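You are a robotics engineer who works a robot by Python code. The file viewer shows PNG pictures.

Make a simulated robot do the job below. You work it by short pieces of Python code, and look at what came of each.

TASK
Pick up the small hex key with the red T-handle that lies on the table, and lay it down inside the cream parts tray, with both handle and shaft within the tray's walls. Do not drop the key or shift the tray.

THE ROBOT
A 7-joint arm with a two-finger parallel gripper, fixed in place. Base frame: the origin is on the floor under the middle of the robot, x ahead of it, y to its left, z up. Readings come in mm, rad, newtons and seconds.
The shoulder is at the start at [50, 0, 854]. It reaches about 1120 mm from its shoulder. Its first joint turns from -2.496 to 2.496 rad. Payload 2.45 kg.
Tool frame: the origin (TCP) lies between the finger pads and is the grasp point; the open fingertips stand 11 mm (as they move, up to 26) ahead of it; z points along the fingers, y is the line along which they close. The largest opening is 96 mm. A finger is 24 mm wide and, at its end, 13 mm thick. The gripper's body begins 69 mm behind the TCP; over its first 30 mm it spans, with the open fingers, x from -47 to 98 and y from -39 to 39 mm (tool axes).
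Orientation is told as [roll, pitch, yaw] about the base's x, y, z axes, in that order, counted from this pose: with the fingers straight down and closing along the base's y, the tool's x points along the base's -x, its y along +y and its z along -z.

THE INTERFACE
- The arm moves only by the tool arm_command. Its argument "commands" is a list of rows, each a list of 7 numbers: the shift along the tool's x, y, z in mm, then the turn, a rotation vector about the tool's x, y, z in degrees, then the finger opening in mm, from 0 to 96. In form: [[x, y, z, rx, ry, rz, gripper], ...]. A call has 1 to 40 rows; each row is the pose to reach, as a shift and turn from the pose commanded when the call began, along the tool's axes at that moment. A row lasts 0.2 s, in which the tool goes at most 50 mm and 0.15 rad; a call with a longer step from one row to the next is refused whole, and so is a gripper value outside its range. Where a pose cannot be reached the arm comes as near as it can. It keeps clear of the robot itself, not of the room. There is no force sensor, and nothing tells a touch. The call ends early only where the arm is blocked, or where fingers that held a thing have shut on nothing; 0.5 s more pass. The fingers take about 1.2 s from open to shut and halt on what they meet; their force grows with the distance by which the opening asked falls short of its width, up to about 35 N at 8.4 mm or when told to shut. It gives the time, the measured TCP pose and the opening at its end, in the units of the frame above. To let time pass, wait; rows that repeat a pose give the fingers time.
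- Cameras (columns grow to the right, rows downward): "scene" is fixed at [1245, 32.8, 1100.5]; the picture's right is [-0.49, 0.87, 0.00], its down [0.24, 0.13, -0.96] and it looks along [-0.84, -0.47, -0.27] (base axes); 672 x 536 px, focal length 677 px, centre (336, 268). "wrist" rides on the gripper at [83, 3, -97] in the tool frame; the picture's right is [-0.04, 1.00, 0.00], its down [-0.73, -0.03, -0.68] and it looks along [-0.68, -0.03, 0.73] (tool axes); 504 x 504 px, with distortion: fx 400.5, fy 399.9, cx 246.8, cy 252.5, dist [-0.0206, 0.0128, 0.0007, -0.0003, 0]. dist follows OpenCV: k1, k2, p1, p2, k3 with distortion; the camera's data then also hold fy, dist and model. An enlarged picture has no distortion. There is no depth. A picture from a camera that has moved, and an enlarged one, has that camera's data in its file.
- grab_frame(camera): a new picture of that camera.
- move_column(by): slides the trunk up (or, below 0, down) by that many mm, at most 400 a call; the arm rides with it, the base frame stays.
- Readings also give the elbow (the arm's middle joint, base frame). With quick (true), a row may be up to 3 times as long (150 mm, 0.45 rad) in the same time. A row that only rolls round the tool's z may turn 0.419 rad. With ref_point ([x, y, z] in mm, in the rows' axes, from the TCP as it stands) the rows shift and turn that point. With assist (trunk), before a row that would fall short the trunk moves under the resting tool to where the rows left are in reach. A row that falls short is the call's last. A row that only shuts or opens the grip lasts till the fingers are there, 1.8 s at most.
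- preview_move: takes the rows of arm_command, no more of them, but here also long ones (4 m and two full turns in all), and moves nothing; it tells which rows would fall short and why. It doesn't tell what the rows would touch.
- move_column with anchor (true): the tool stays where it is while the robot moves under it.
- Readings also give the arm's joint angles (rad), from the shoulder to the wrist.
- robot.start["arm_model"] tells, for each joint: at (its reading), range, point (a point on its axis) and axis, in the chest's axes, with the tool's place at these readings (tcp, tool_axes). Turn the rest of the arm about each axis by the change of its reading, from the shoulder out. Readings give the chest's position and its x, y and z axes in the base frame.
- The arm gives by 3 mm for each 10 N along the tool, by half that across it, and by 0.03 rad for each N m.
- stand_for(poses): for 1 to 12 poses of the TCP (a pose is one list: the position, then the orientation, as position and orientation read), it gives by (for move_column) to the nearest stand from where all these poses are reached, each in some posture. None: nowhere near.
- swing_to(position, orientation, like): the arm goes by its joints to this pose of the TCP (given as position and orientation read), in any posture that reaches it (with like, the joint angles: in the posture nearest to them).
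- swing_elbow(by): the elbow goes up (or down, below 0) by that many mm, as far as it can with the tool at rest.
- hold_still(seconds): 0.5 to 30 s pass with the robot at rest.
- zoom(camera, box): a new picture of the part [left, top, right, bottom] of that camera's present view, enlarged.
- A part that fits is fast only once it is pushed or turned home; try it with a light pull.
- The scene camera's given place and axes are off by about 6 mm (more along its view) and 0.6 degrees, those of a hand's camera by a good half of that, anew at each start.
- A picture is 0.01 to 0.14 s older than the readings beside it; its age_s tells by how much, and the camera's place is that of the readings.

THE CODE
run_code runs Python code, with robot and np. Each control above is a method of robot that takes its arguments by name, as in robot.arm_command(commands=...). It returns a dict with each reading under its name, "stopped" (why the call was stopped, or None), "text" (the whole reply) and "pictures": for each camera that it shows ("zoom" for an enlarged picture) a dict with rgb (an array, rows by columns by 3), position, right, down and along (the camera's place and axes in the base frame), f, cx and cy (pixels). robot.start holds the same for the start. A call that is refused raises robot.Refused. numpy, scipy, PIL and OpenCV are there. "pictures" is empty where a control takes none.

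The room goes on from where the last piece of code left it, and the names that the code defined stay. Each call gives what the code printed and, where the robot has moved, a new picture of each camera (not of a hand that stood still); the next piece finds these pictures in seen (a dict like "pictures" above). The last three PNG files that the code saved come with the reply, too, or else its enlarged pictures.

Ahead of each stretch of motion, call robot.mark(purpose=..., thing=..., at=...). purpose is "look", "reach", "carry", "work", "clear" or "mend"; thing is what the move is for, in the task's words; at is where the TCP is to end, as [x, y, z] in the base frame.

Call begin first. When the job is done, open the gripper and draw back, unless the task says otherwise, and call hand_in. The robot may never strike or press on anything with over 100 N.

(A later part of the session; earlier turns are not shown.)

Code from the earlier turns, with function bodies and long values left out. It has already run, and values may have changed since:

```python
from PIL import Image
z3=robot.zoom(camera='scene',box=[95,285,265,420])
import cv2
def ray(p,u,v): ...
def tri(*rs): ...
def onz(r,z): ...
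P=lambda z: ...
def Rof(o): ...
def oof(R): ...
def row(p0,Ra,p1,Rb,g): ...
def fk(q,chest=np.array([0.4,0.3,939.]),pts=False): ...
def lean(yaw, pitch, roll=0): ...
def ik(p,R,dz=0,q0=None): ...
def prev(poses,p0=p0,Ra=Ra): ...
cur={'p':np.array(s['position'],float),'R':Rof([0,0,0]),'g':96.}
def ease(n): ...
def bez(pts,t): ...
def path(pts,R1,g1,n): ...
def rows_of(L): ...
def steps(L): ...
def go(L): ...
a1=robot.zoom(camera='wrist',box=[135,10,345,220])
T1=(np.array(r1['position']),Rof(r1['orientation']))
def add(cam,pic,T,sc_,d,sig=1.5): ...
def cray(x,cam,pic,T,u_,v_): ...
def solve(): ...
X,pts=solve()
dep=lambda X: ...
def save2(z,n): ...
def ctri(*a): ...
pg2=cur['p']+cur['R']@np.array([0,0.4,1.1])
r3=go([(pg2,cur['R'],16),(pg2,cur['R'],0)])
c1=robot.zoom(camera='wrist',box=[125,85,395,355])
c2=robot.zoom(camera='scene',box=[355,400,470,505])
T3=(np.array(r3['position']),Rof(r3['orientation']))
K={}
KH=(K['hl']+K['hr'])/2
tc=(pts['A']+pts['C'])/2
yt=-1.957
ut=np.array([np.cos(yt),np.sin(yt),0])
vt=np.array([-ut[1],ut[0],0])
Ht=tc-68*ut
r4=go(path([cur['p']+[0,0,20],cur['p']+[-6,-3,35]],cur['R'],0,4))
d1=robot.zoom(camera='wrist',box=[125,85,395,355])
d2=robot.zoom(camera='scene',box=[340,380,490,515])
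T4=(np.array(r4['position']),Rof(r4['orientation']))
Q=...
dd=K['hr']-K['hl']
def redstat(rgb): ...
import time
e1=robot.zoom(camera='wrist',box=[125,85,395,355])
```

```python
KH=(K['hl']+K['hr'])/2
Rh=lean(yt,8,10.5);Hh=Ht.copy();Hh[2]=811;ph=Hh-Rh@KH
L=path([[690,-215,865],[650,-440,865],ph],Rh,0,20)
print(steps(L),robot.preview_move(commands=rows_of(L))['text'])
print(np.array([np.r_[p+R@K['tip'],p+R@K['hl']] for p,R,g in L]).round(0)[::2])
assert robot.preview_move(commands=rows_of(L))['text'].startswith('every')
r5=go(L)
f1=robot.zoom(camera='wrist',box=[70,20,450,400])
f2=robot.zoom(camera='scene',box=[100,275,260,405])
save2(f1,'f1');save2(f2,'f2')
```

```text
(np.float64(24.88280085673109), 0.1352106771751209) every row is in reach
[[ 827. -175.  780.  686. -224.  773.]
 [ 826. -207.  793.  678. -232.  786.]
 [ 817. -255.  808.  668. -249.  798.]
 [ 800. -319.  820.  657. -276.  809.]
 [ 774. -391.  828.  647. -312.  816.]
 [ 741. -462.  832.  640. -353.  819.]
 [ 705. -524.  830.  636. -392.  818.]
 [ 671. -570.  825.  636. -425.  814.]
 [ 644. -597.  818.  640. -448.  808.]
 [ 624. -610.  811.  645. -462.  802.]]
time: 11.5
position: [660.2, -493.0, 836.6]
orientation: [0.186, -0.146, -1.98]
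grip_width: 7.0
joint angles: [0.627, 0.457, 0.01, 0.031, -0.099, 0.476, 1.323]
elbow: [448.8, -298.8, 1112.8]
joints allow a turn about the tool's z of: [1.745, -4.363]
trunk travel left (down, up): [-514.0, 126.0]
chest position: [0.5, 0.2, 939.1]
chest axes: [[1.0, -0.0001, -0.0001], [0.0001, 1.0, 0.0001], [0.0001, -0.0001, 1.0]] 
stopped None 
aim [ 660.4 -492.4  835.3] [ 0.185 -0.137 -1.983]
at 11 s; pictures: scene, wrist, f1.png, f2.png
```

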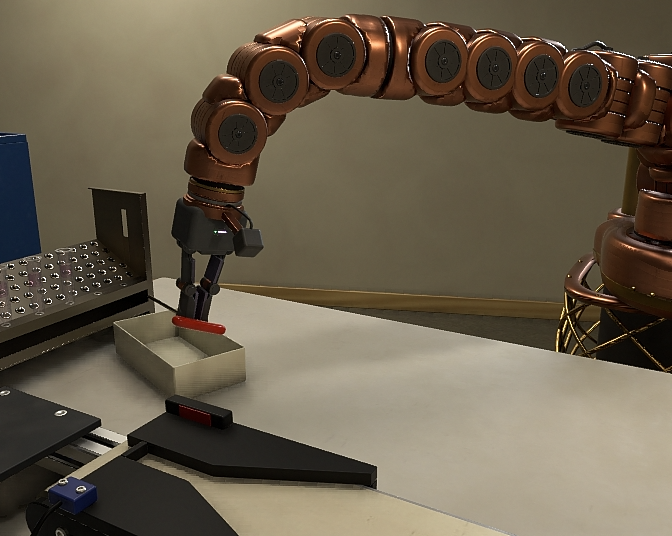

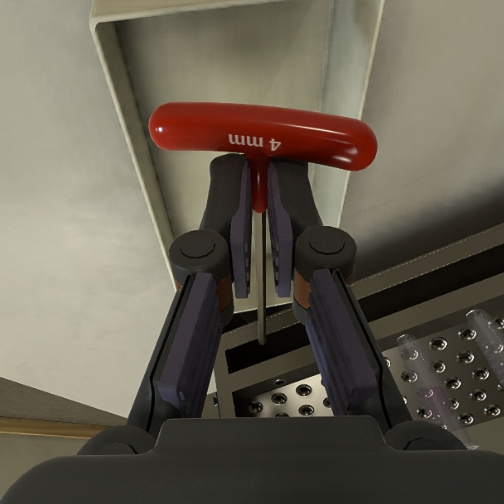

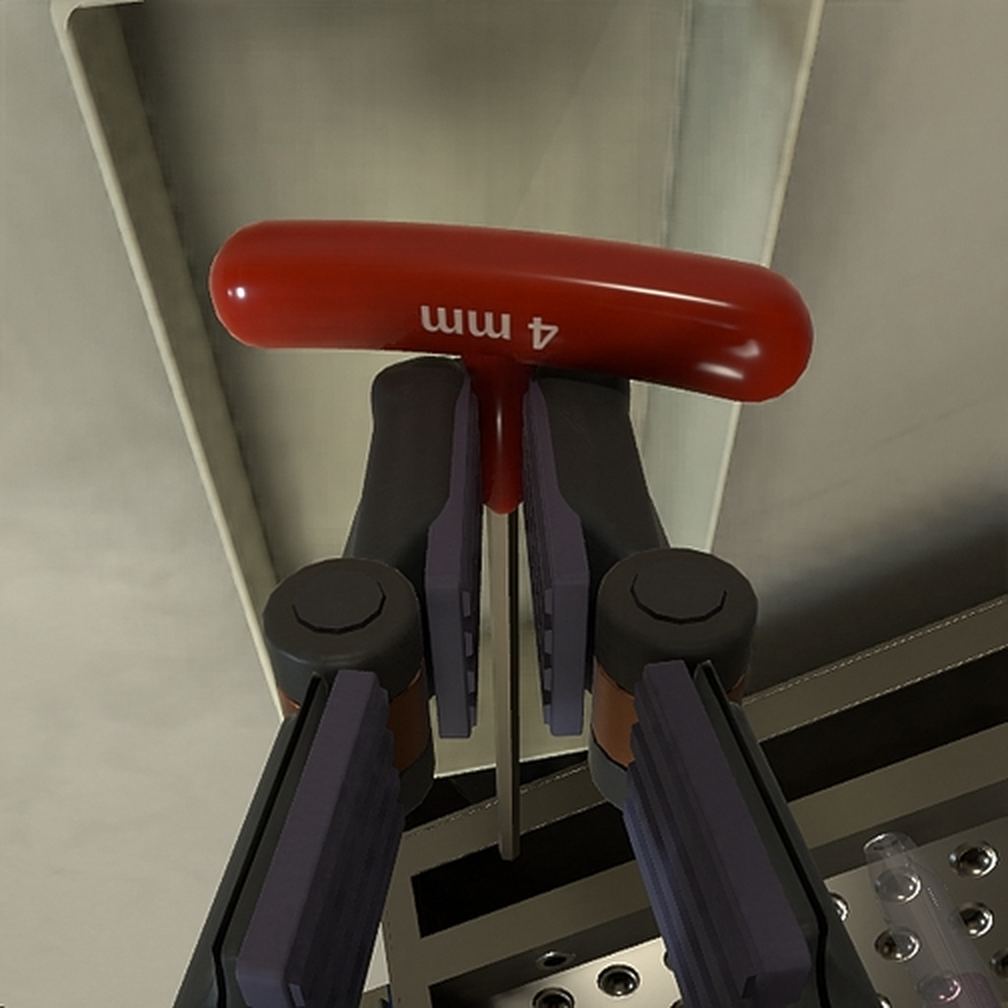

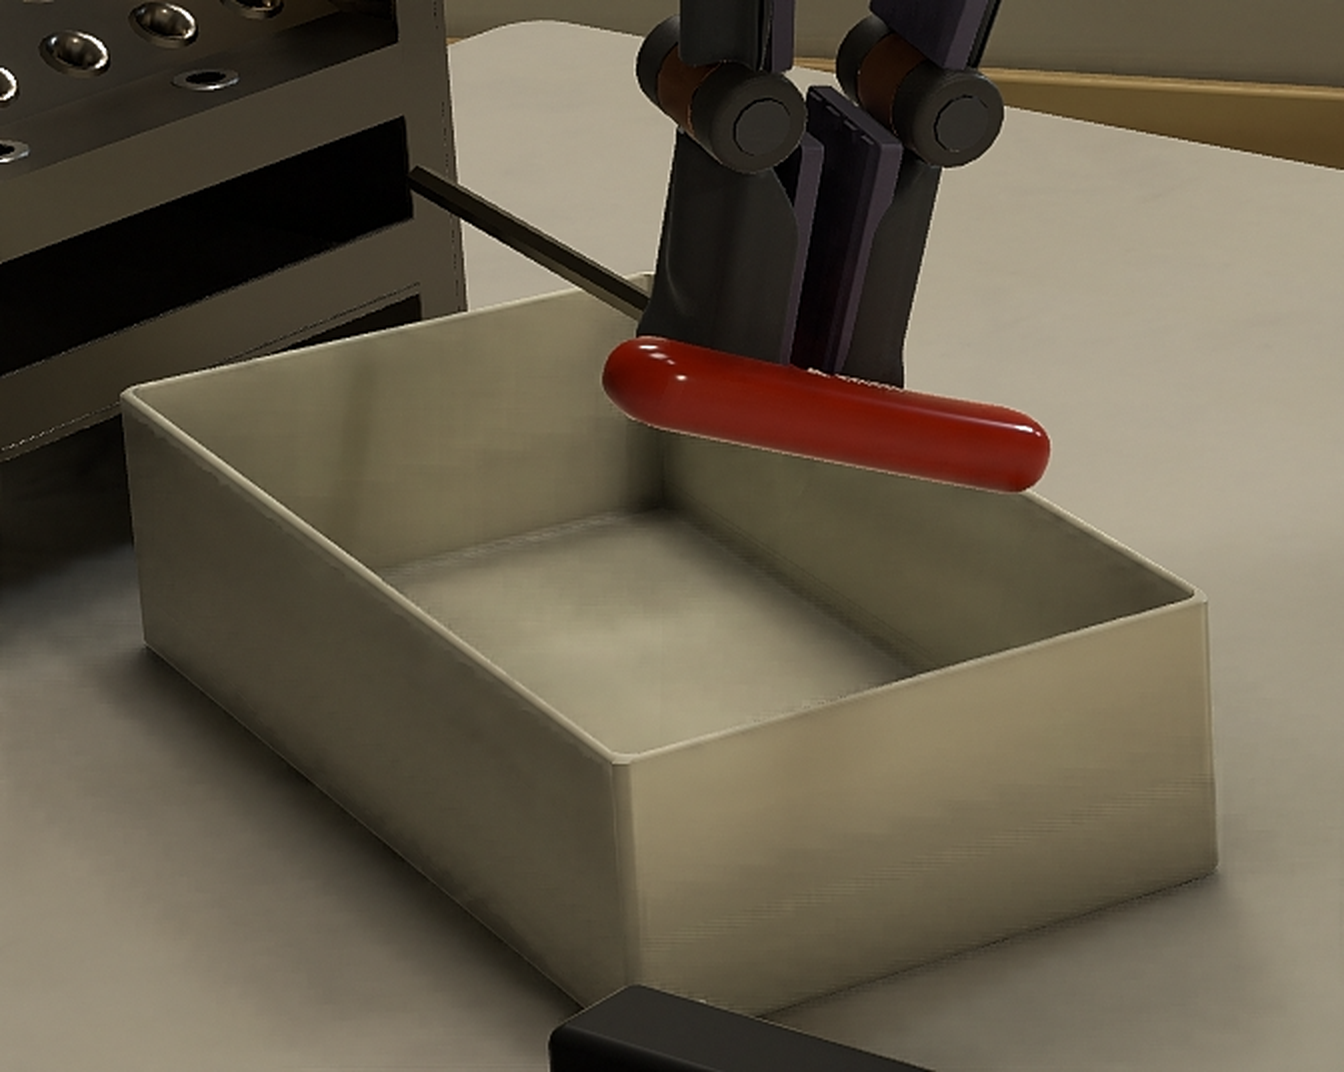

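```python
T5=(np.array(r5['position']),Rof(r5['orientation']))
tr=lambda Q:np.array([(Q-tc)@ut,(Q-tc)@vt,Q[2]]).round(1)
for n,q in {'L0':(72,45),'L1':(279,700),'R0':(816,5),'R1':(707,545),'F0':(440,774),'F1':(583,752),'N':(110,3)}.items():
    print(n,tr(onz(cray(X,'w',P(f1),T5,q[0]/2,q[1]/2),782.8)))
for n,(ws,ss) in {'hl':((273,284),(1008,448)),'hr':((744,333),(652,382)),'tip':((509,856),(414,178))}.items():
    Q,e=ctri(('w',P(f1),T5,ws[0]/2,ws[1]/2),('s',P(f2),T5,ss[0]/2,ss[1]/2));print(n,tr(Q),e,(T5[1].T@(Q-T5[0])).round(1),'model',tr(T5[0]+T5[1]@K[n]))
for n,q in {'A':(121,391),'C':(1208,596),'D':(620,764),'B':(650,270)}.items():
    print(n,tr(onz(cray(X,'s',P(f2),T5,q[0]/2,q[1]/2),782.8)))
for z in (738,740,742): print(z,'inner B',tr(onz(cray(X,'s',P(f2),T5,665/2,506/2),z)),'Cb',tr(onz(cray(X,'s',P(f2),T5,1218/2,868/2),z)))
print(P(f1)['position'],T5[0]+T5[1]@(T1[1].T@(P(a1)['position']-T1[0])))
```

```text
L0 [-91.5 -43.4 782.8]
L1 [ 42.3 -44.3 782.8]
R0 [-85.2  48.2 782.8]
R1 [ 15.9  47.5 782.8]
F0 [ 85.  -12.  782.8]
F1 [ 87.3  24.6 782.8]
N [-95.3 -37.9 782.8]
hl [-71.1 -25.4 805.2] [0.1, 0.1] [ 27.1 -25.7  23.4] model [-67.2 -26.9 800.7]
hr [-68.4  26.7 825.9] [1.3, 1.3] [22.6 29.4 13.2] model [-67.   26.8 823.5]
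tip [ 7.810e+01 -3.000e-01  8.122e+02] [0.8, 0.8] [-120.9   -0.3   43.1] model [7.960e+01 7.000e-01 8.109e+02]
A [ 92.7  45.9 782.8]
C [-90.3 -46.4 782.8]
D [-91.1  46.6 782.8]
B [ 93.5 -46.6 782.8]
738 inner B [ 97.3 -48.1 738. ] Cb [-87.7 -47.7 738. ]
740 inner B [ 92.6 -46.  740. ] Cb [-91.4 -45.7 740. ]
742 inner B [ 87.9 -43.8 742. ] Cb [-95.1 -43.5 742. ]
[ 685.2 -398.7  919.2] [ 683.64626465 -399.91034071  920.60314284]
at 11 s; pictures: none, as the robot has not moved
```

```python
def place(u_,v_,z,roll):
    R=lean(yt,8,roll);Hq=tc+u_*ut+v_*vt;Hq[2]=z
    return (Hq-R@KH,R,0)
L=[place(-69,0,803,10.3),place(-70,-.3,790,10),place(-70.5,-.6,777,9.5),place(-70.5,-1,766,9),place(-70.5,-1,758.5,8.5),place(-70.5,0,754,8.5),place(-70.5,1.3,751,8.5),place(-70.5,2,749,8.5),place(-70.5,2.4,747.6,8.5)]
t=robot.preview_move(commands=rows_of(L))['text'];print(t)
assert t.startswith('every')
robot.mark(purpose='carry',thing='hex key with the red T-handle',at=[float(v) for v in L[-1][0]])
r6=go(L)
g1=robot.zoom(camera='wrist',box=[70,20,450,400])
g2=robot.zoom(camera='scene',box=[100,275,260,405])
save2(g1,'g1');save2(g2,'g2')
```

```text
every row is in reach
time: 13.8
position: [663.2, -491.1, 776.3]
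orientation: [0.15, -0.144, -1.977]
grip_width: 7.1
joint angles: [0.611, 0.504, 0.016, 0.002, -0.105, 0.48, 1.328]
elbow: [463.2, -299.1, 1060.2]
joints allow a turn about the tool's z of: [1.745, -4.363]
trunk travel left (down, up): [-514.0, 126.0]
chest position: [0.2, 0.4, 939.1]
chest axes: [[1.0, -0.0001, 0.0002], [0.0001, 1.0, -0.0001], [-0.0002, 0.0001, 1.0]] 
stopped None 
aim [ 664.4 -491.3  772.1] [ 0.15  -0.138 -1.978]
at 14 s; pictures: scene, wrist, g1.png, g2.png
```

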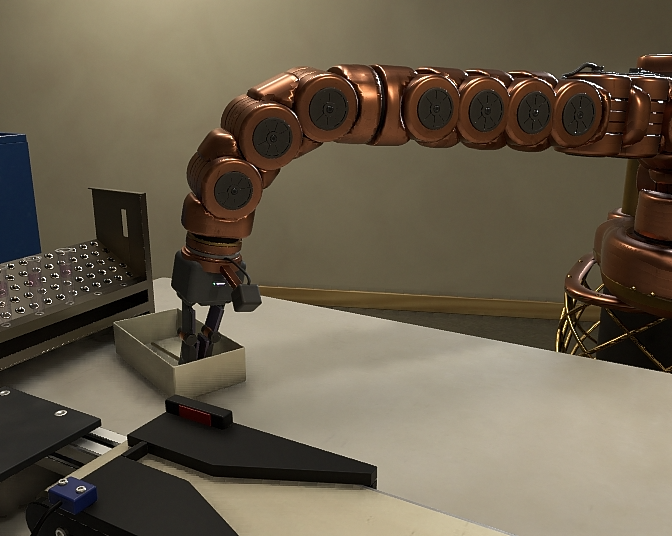

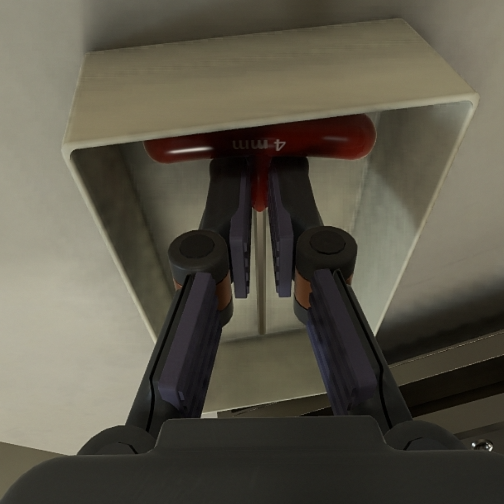

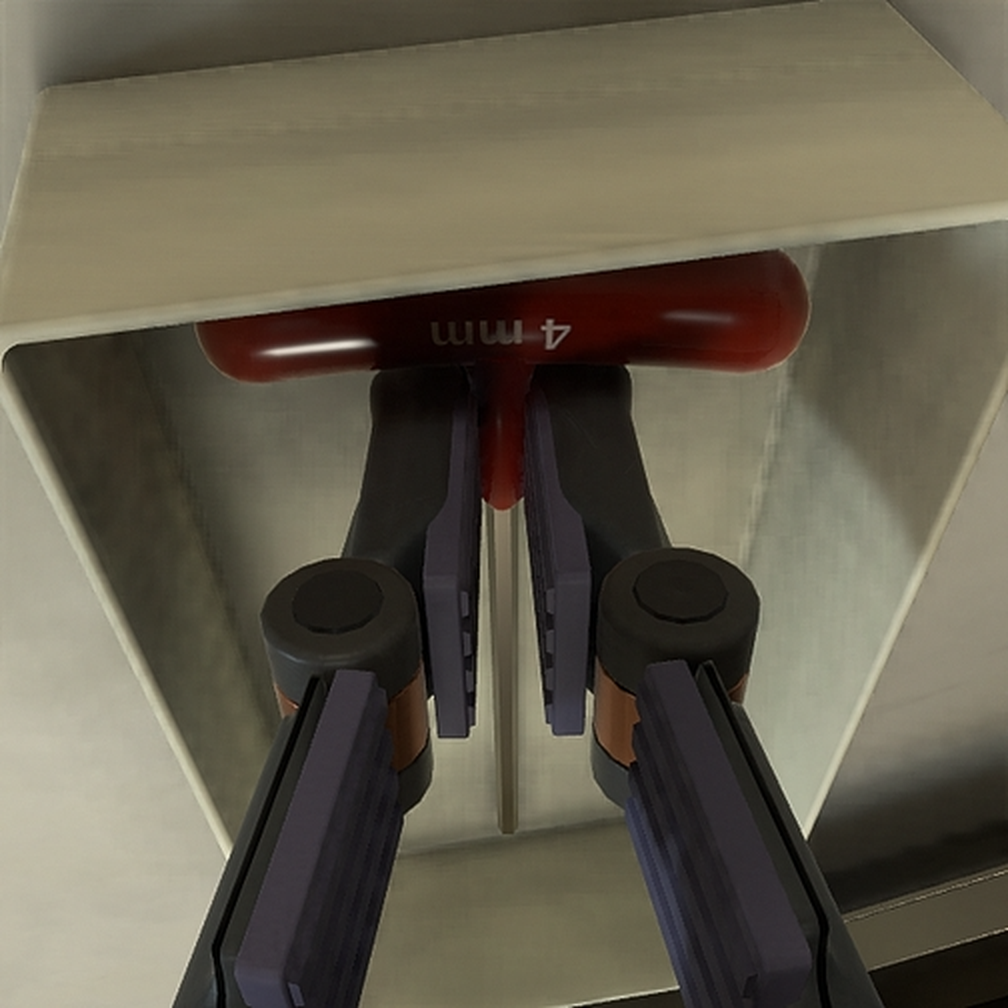

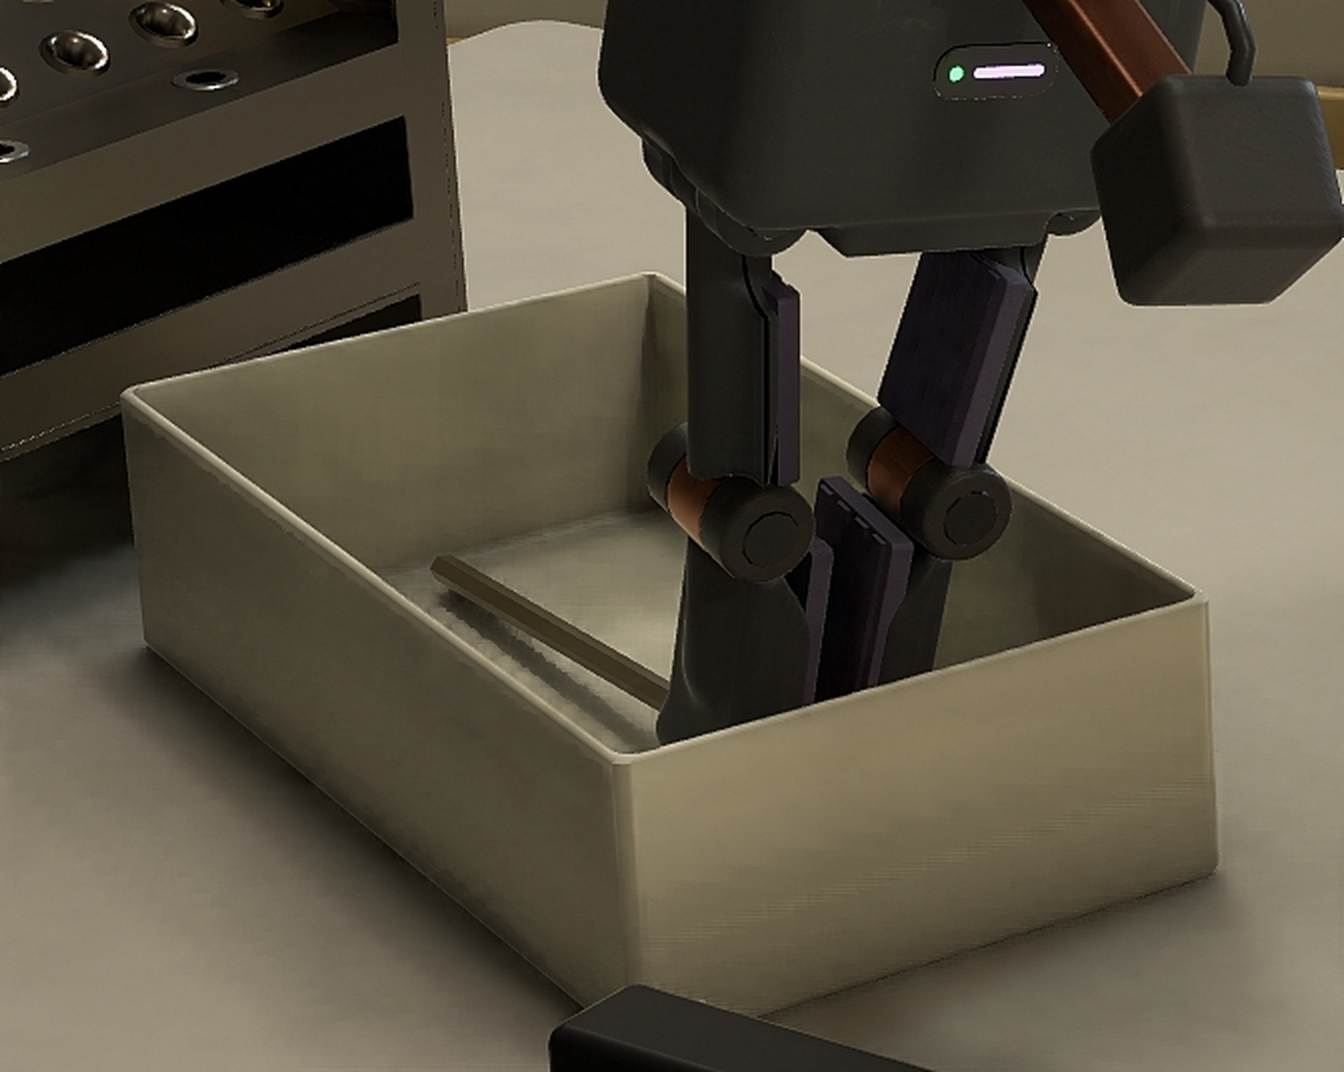

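```python
pc,Rc=cur['p'].copy(),cur['R'].copy()
L=[(pc,Rc,19)]
for d_,roll,g in (([-1,1,8],9,19),([-4,3,26],9.5,19),([-9,7,52],10.5,19),([-19,15,80],10.5,30),([-34,27,104],10.5,52),([-50,40,121],10.5,74),([-60,48,128],10.5,96)):
    L.append((pc+d_,lean(yt,8,roll),g))
t=robot.preview_move(commands=rows_of(L))['text'];print(t,steps(L))
assert t.startswith('every')
robot.mark(purpose='clear',thing='hex key with the red T-handle',at=[float(v) for v in L[-1][0]])
r7=go(L)
h1=robot.zoom(camera='wrist',box=[130,30,430,330])
h2=robot.zoom(camera='scene',box=[95,285,265,420])
save2(h1,'h1');Image.fromarray(P(h2)['rgb']).save('h2.png')
ga=cv2.cvtColor(P(z3)['rgb'],cv2.COLOR_RGB2GRAY);gb=cv2.cvtColor(P(h2)['rgb'],cv2.COLOR_RGB2GRAY)
for (x_,y_) in ((74,151),(326,94),(592,248),(312,327)):
    m=cv2.matchTemplate(gb[y_-30:y_+30,x_-30:x_+30],ga[y_-18:y_+18,x_-18:x_+18],cv2.TM_CCOEFF_NORMED);print(np.array(cv2.minMaxLoc(m)[3])-12)
```

```text
every row is in reach (np.float64(30.789608636681304), 0.01745329251994328)
time: 16.3
position: [603.6, -443.2, 901.8]
orientation: [0.192, -0.141, -1.979]
grip_width: 95.8
joint angles: [0.588, 0.318, 0.037, 0.201, -0.141, 0.387, 1.354]
elbow: [403.5, -260.5, 1226.3]
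joints allow a turn about the tool's z of: [1.571, -4.363]
trunk travel left (down, up): [-514.0, 126.0]
chest position: [0.4, 0.2, 939.1]
chest axes: [[1.0, 0.0, -0.0001], [0.0, 1.0, 0.0001], [0.0001, -0.0001, 1.0]] 
stopped None 
aim [ 604.4 -443.3  900.1] [ 0.185 -0.137 -1.983]
[5 0]
[ 3 -1]
[12 -5]
[12 10]
at 16 s; pictures: scene, wrist, h1.png, h2.png
```

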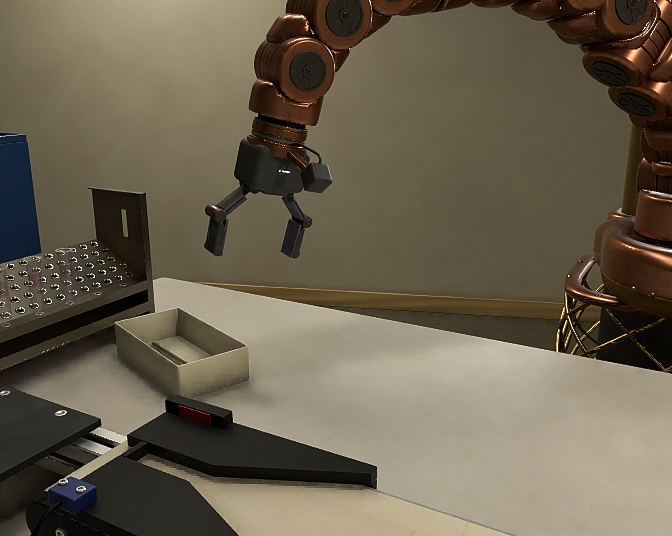

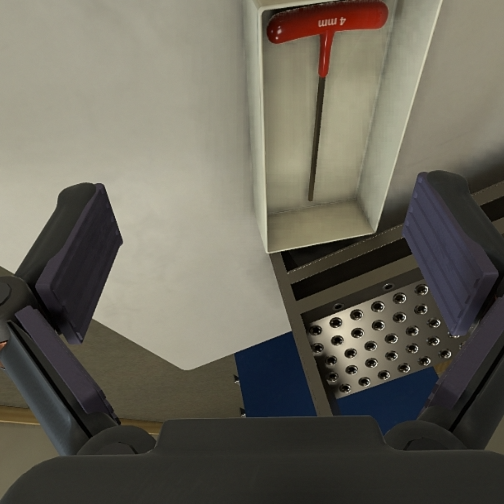

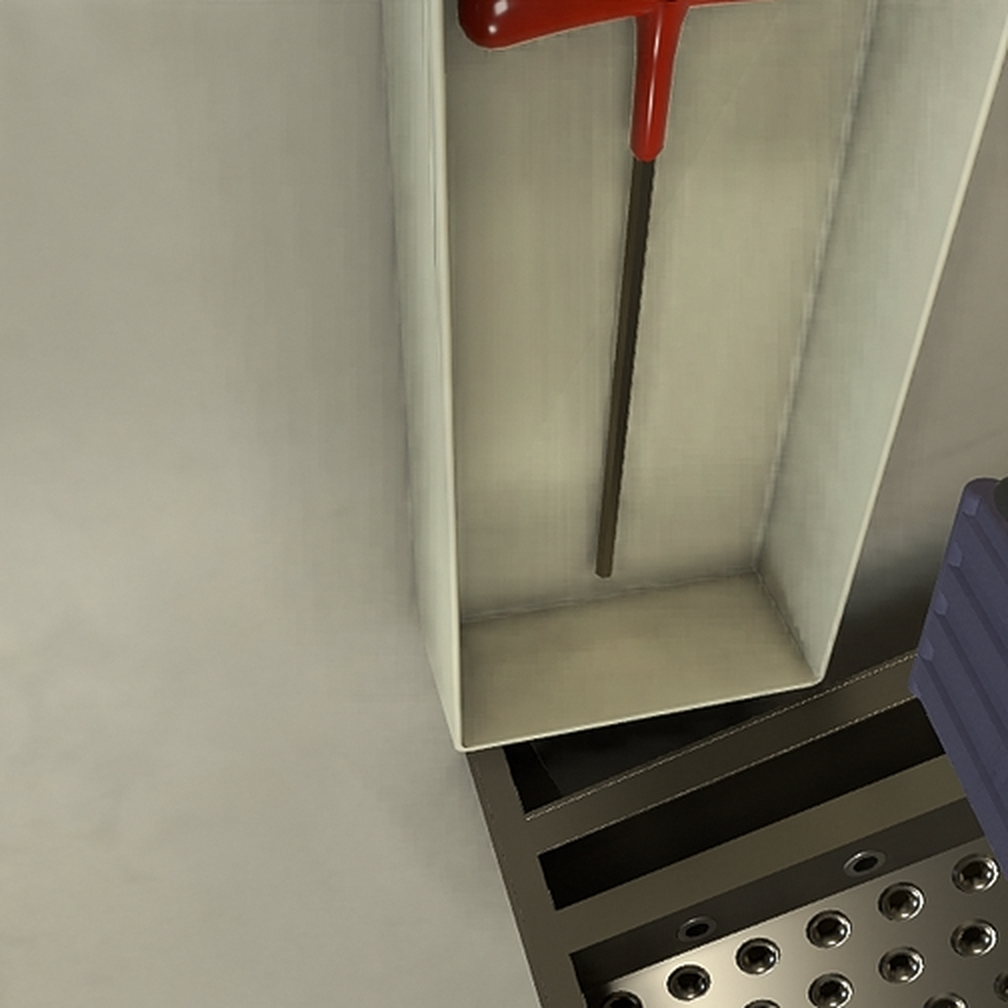

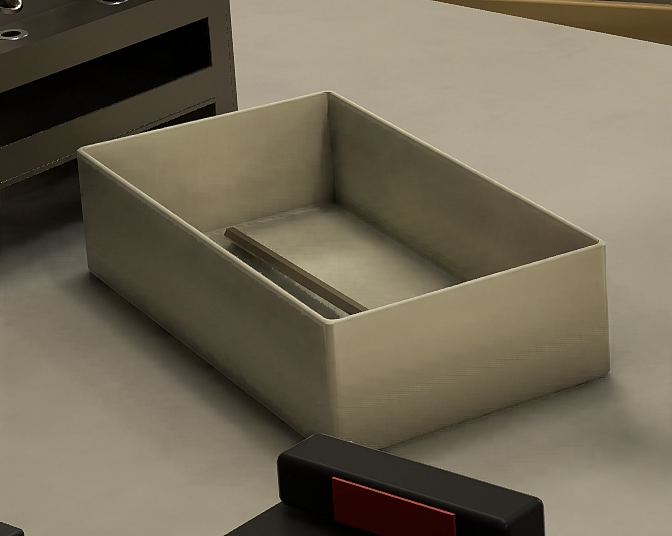

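```python
T7=(np.array(r7['position']),Rof(r7['orientation']))
i2=robot.zoom(camera='scene',box=[100,275,260,405]);save2(i2,'i2')
i1=robot.zoom(camera='wrist',box=[200,0,470,270]);save2(i1,'i1')
old=[];new=[]
for n,(x_,y_) in zip('ABCD',((74,151),(326,94),(592,248),(312,327))):
    m=cv2.matchTemplate(gb[y_-45:y_+45,x_-45:x_+45],ga[y_-15:y_+15,x_-15:x_+15],cv2.TM_CCOEFF_NORMED)
    m=cv2.resize(m,None,fx=8,fy=8,interpolation=cv2.INTER_CUBIC);d_=(np.array(cv2.minMaxLoc(m)[3])+.5)/8-.5-30
    a=tr(onz(cray(X,'s',P(z3),T7,x_,y_),782.8));b=tr(onz(cray(X,'s',P(z3),T7,x_+d_[0],y_+d_[1]),782.8));old.append(a);new.append(b)
    print(n,d_,a,b,(b-a).round(1))
print('centre shift',(np.mean(new,0)-np.mean(old,0)).round(1))
Q,e=ctri(('w',P(h1),T7,603/2,572/2),('s',P(h2),T7,228,233));print('tip',tr(Q),e)
for n,q in {'B':(458,750),'A':(823,684)}.items(): print(n,tr(onz(cray(X,'w',P(h1),T7,q[0]/2,q[1]/2),782.8)))
for p,R,g in L: print(g,tr(p+R@[0,-(g/2+13),20]),tr(p+R@[0,-(g/2+21),-21]))
```

```text
A [ 5.4375 -0.1875] [ 90.4  46.1 782.8] [ 89.5  44.5 782.8] [-0.9 -1.6  0. ]
B [ 3.0625 -1.1875] [ 90.5 -45.4 782.8] [ 91.  -46.9 782.8] [ 0.5 -1.5  0. ]
C [12.5625 -4.8125] [-90.6 -46.  782.8] [-89.7 -50.9 782.8] [ 0.9 -4.9  0. ]
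D [23.0625  7.1875] [-90.7  46.1 782.8] [-99.4  43.2 782.8] [-8.7 -2.9  0. ]
centre shift [-2.1 -2.7  0. ]
tip [ 72.7   1.1 746.3] [1.5, 1.5]
B [ 86.1 -46.1 782.8]
A [ 85.7  46.9 782.8]
19 [-48.3 -21.2 749.1] [-54.  -35.1 788.1]
19 [-48.8 -22.3 757. ] [-54.5 -36.5 795.8]
19 [-49.6 -25.6 774.8] [-55.3 -40.2 813.5]
19 [-51.4 -31.3 800.5] [-57.1 -46.6 838.9]
30 [-55.  -49.  827.5] [-60.7 -64.3 865.9]
52 [-60.5 -78.3 849.5] [-66.2 -93.5 887.9]
74 [ -66.5 -108.8  864.5] [ -72.2 -124.1  902.9]
96 [ -70.1 -131.9  869.5] [ -75.9 -147.2  907.9]
at 16 s; pictures: i2.png, i1.png
```

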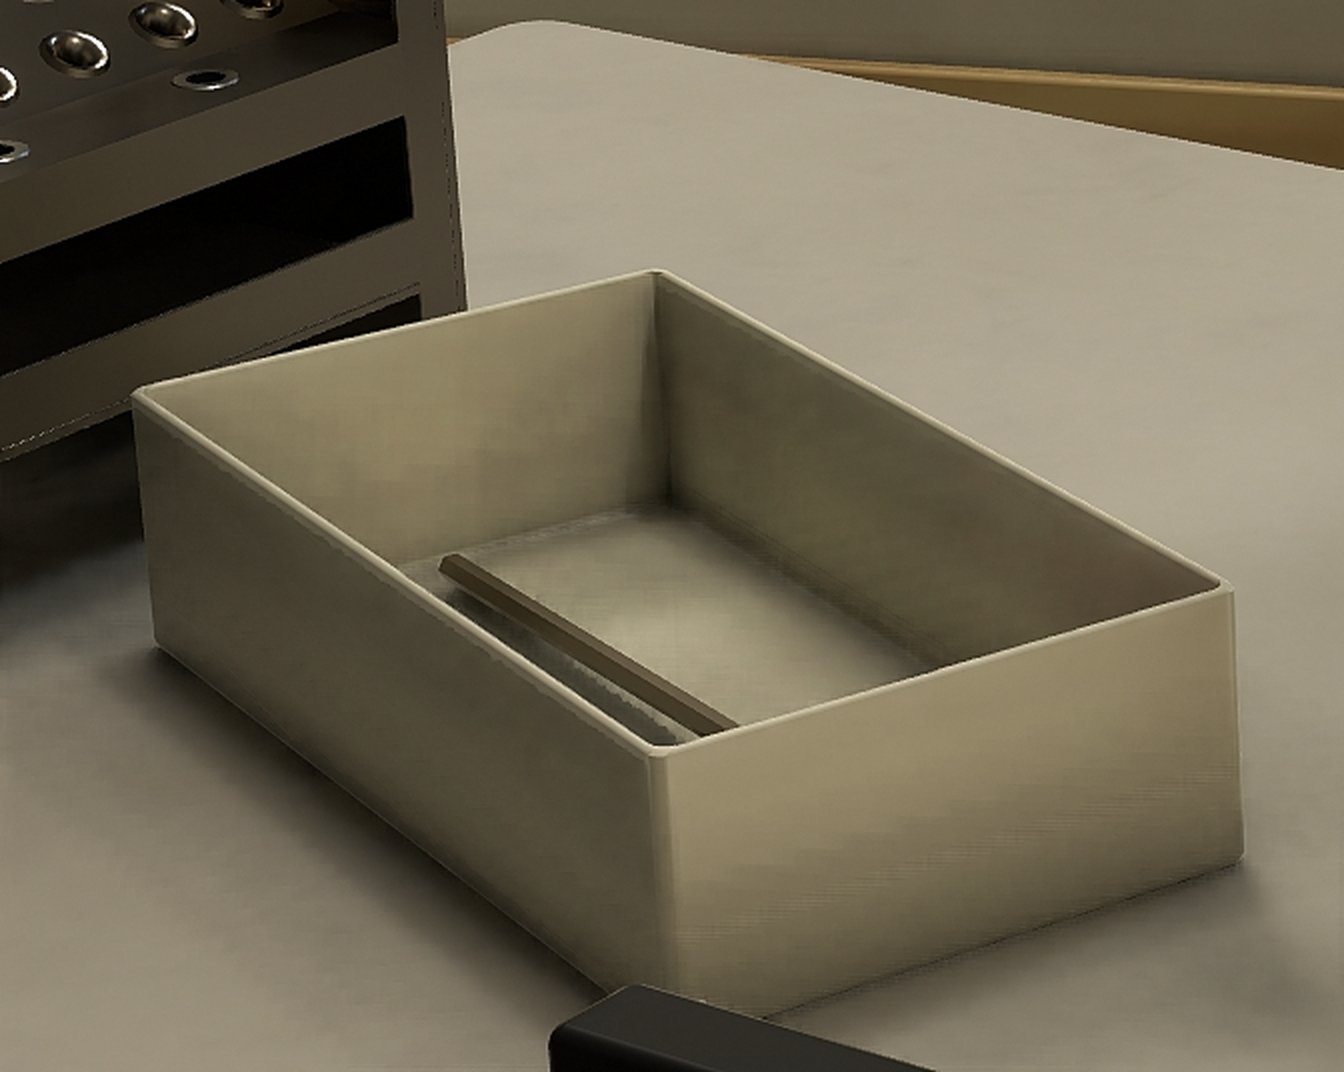

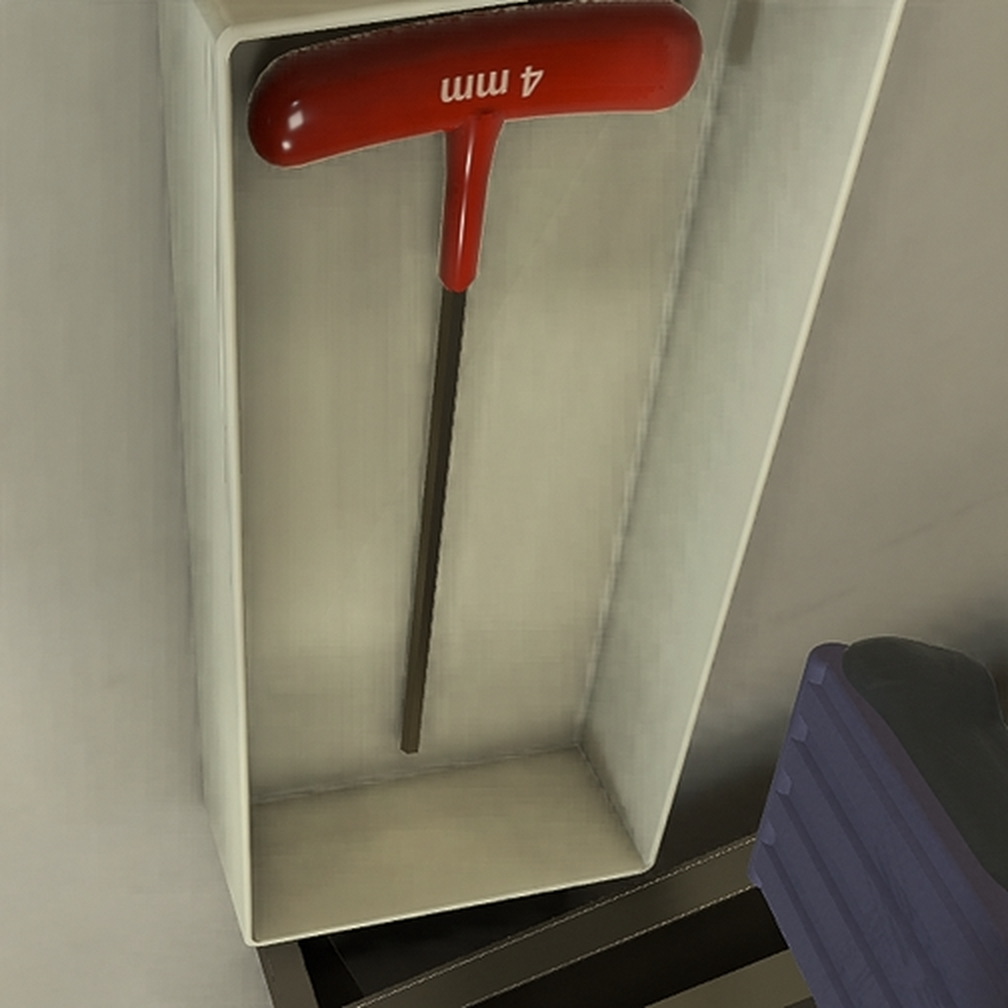

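Request:
hand_in()

```text
Handed in.
```

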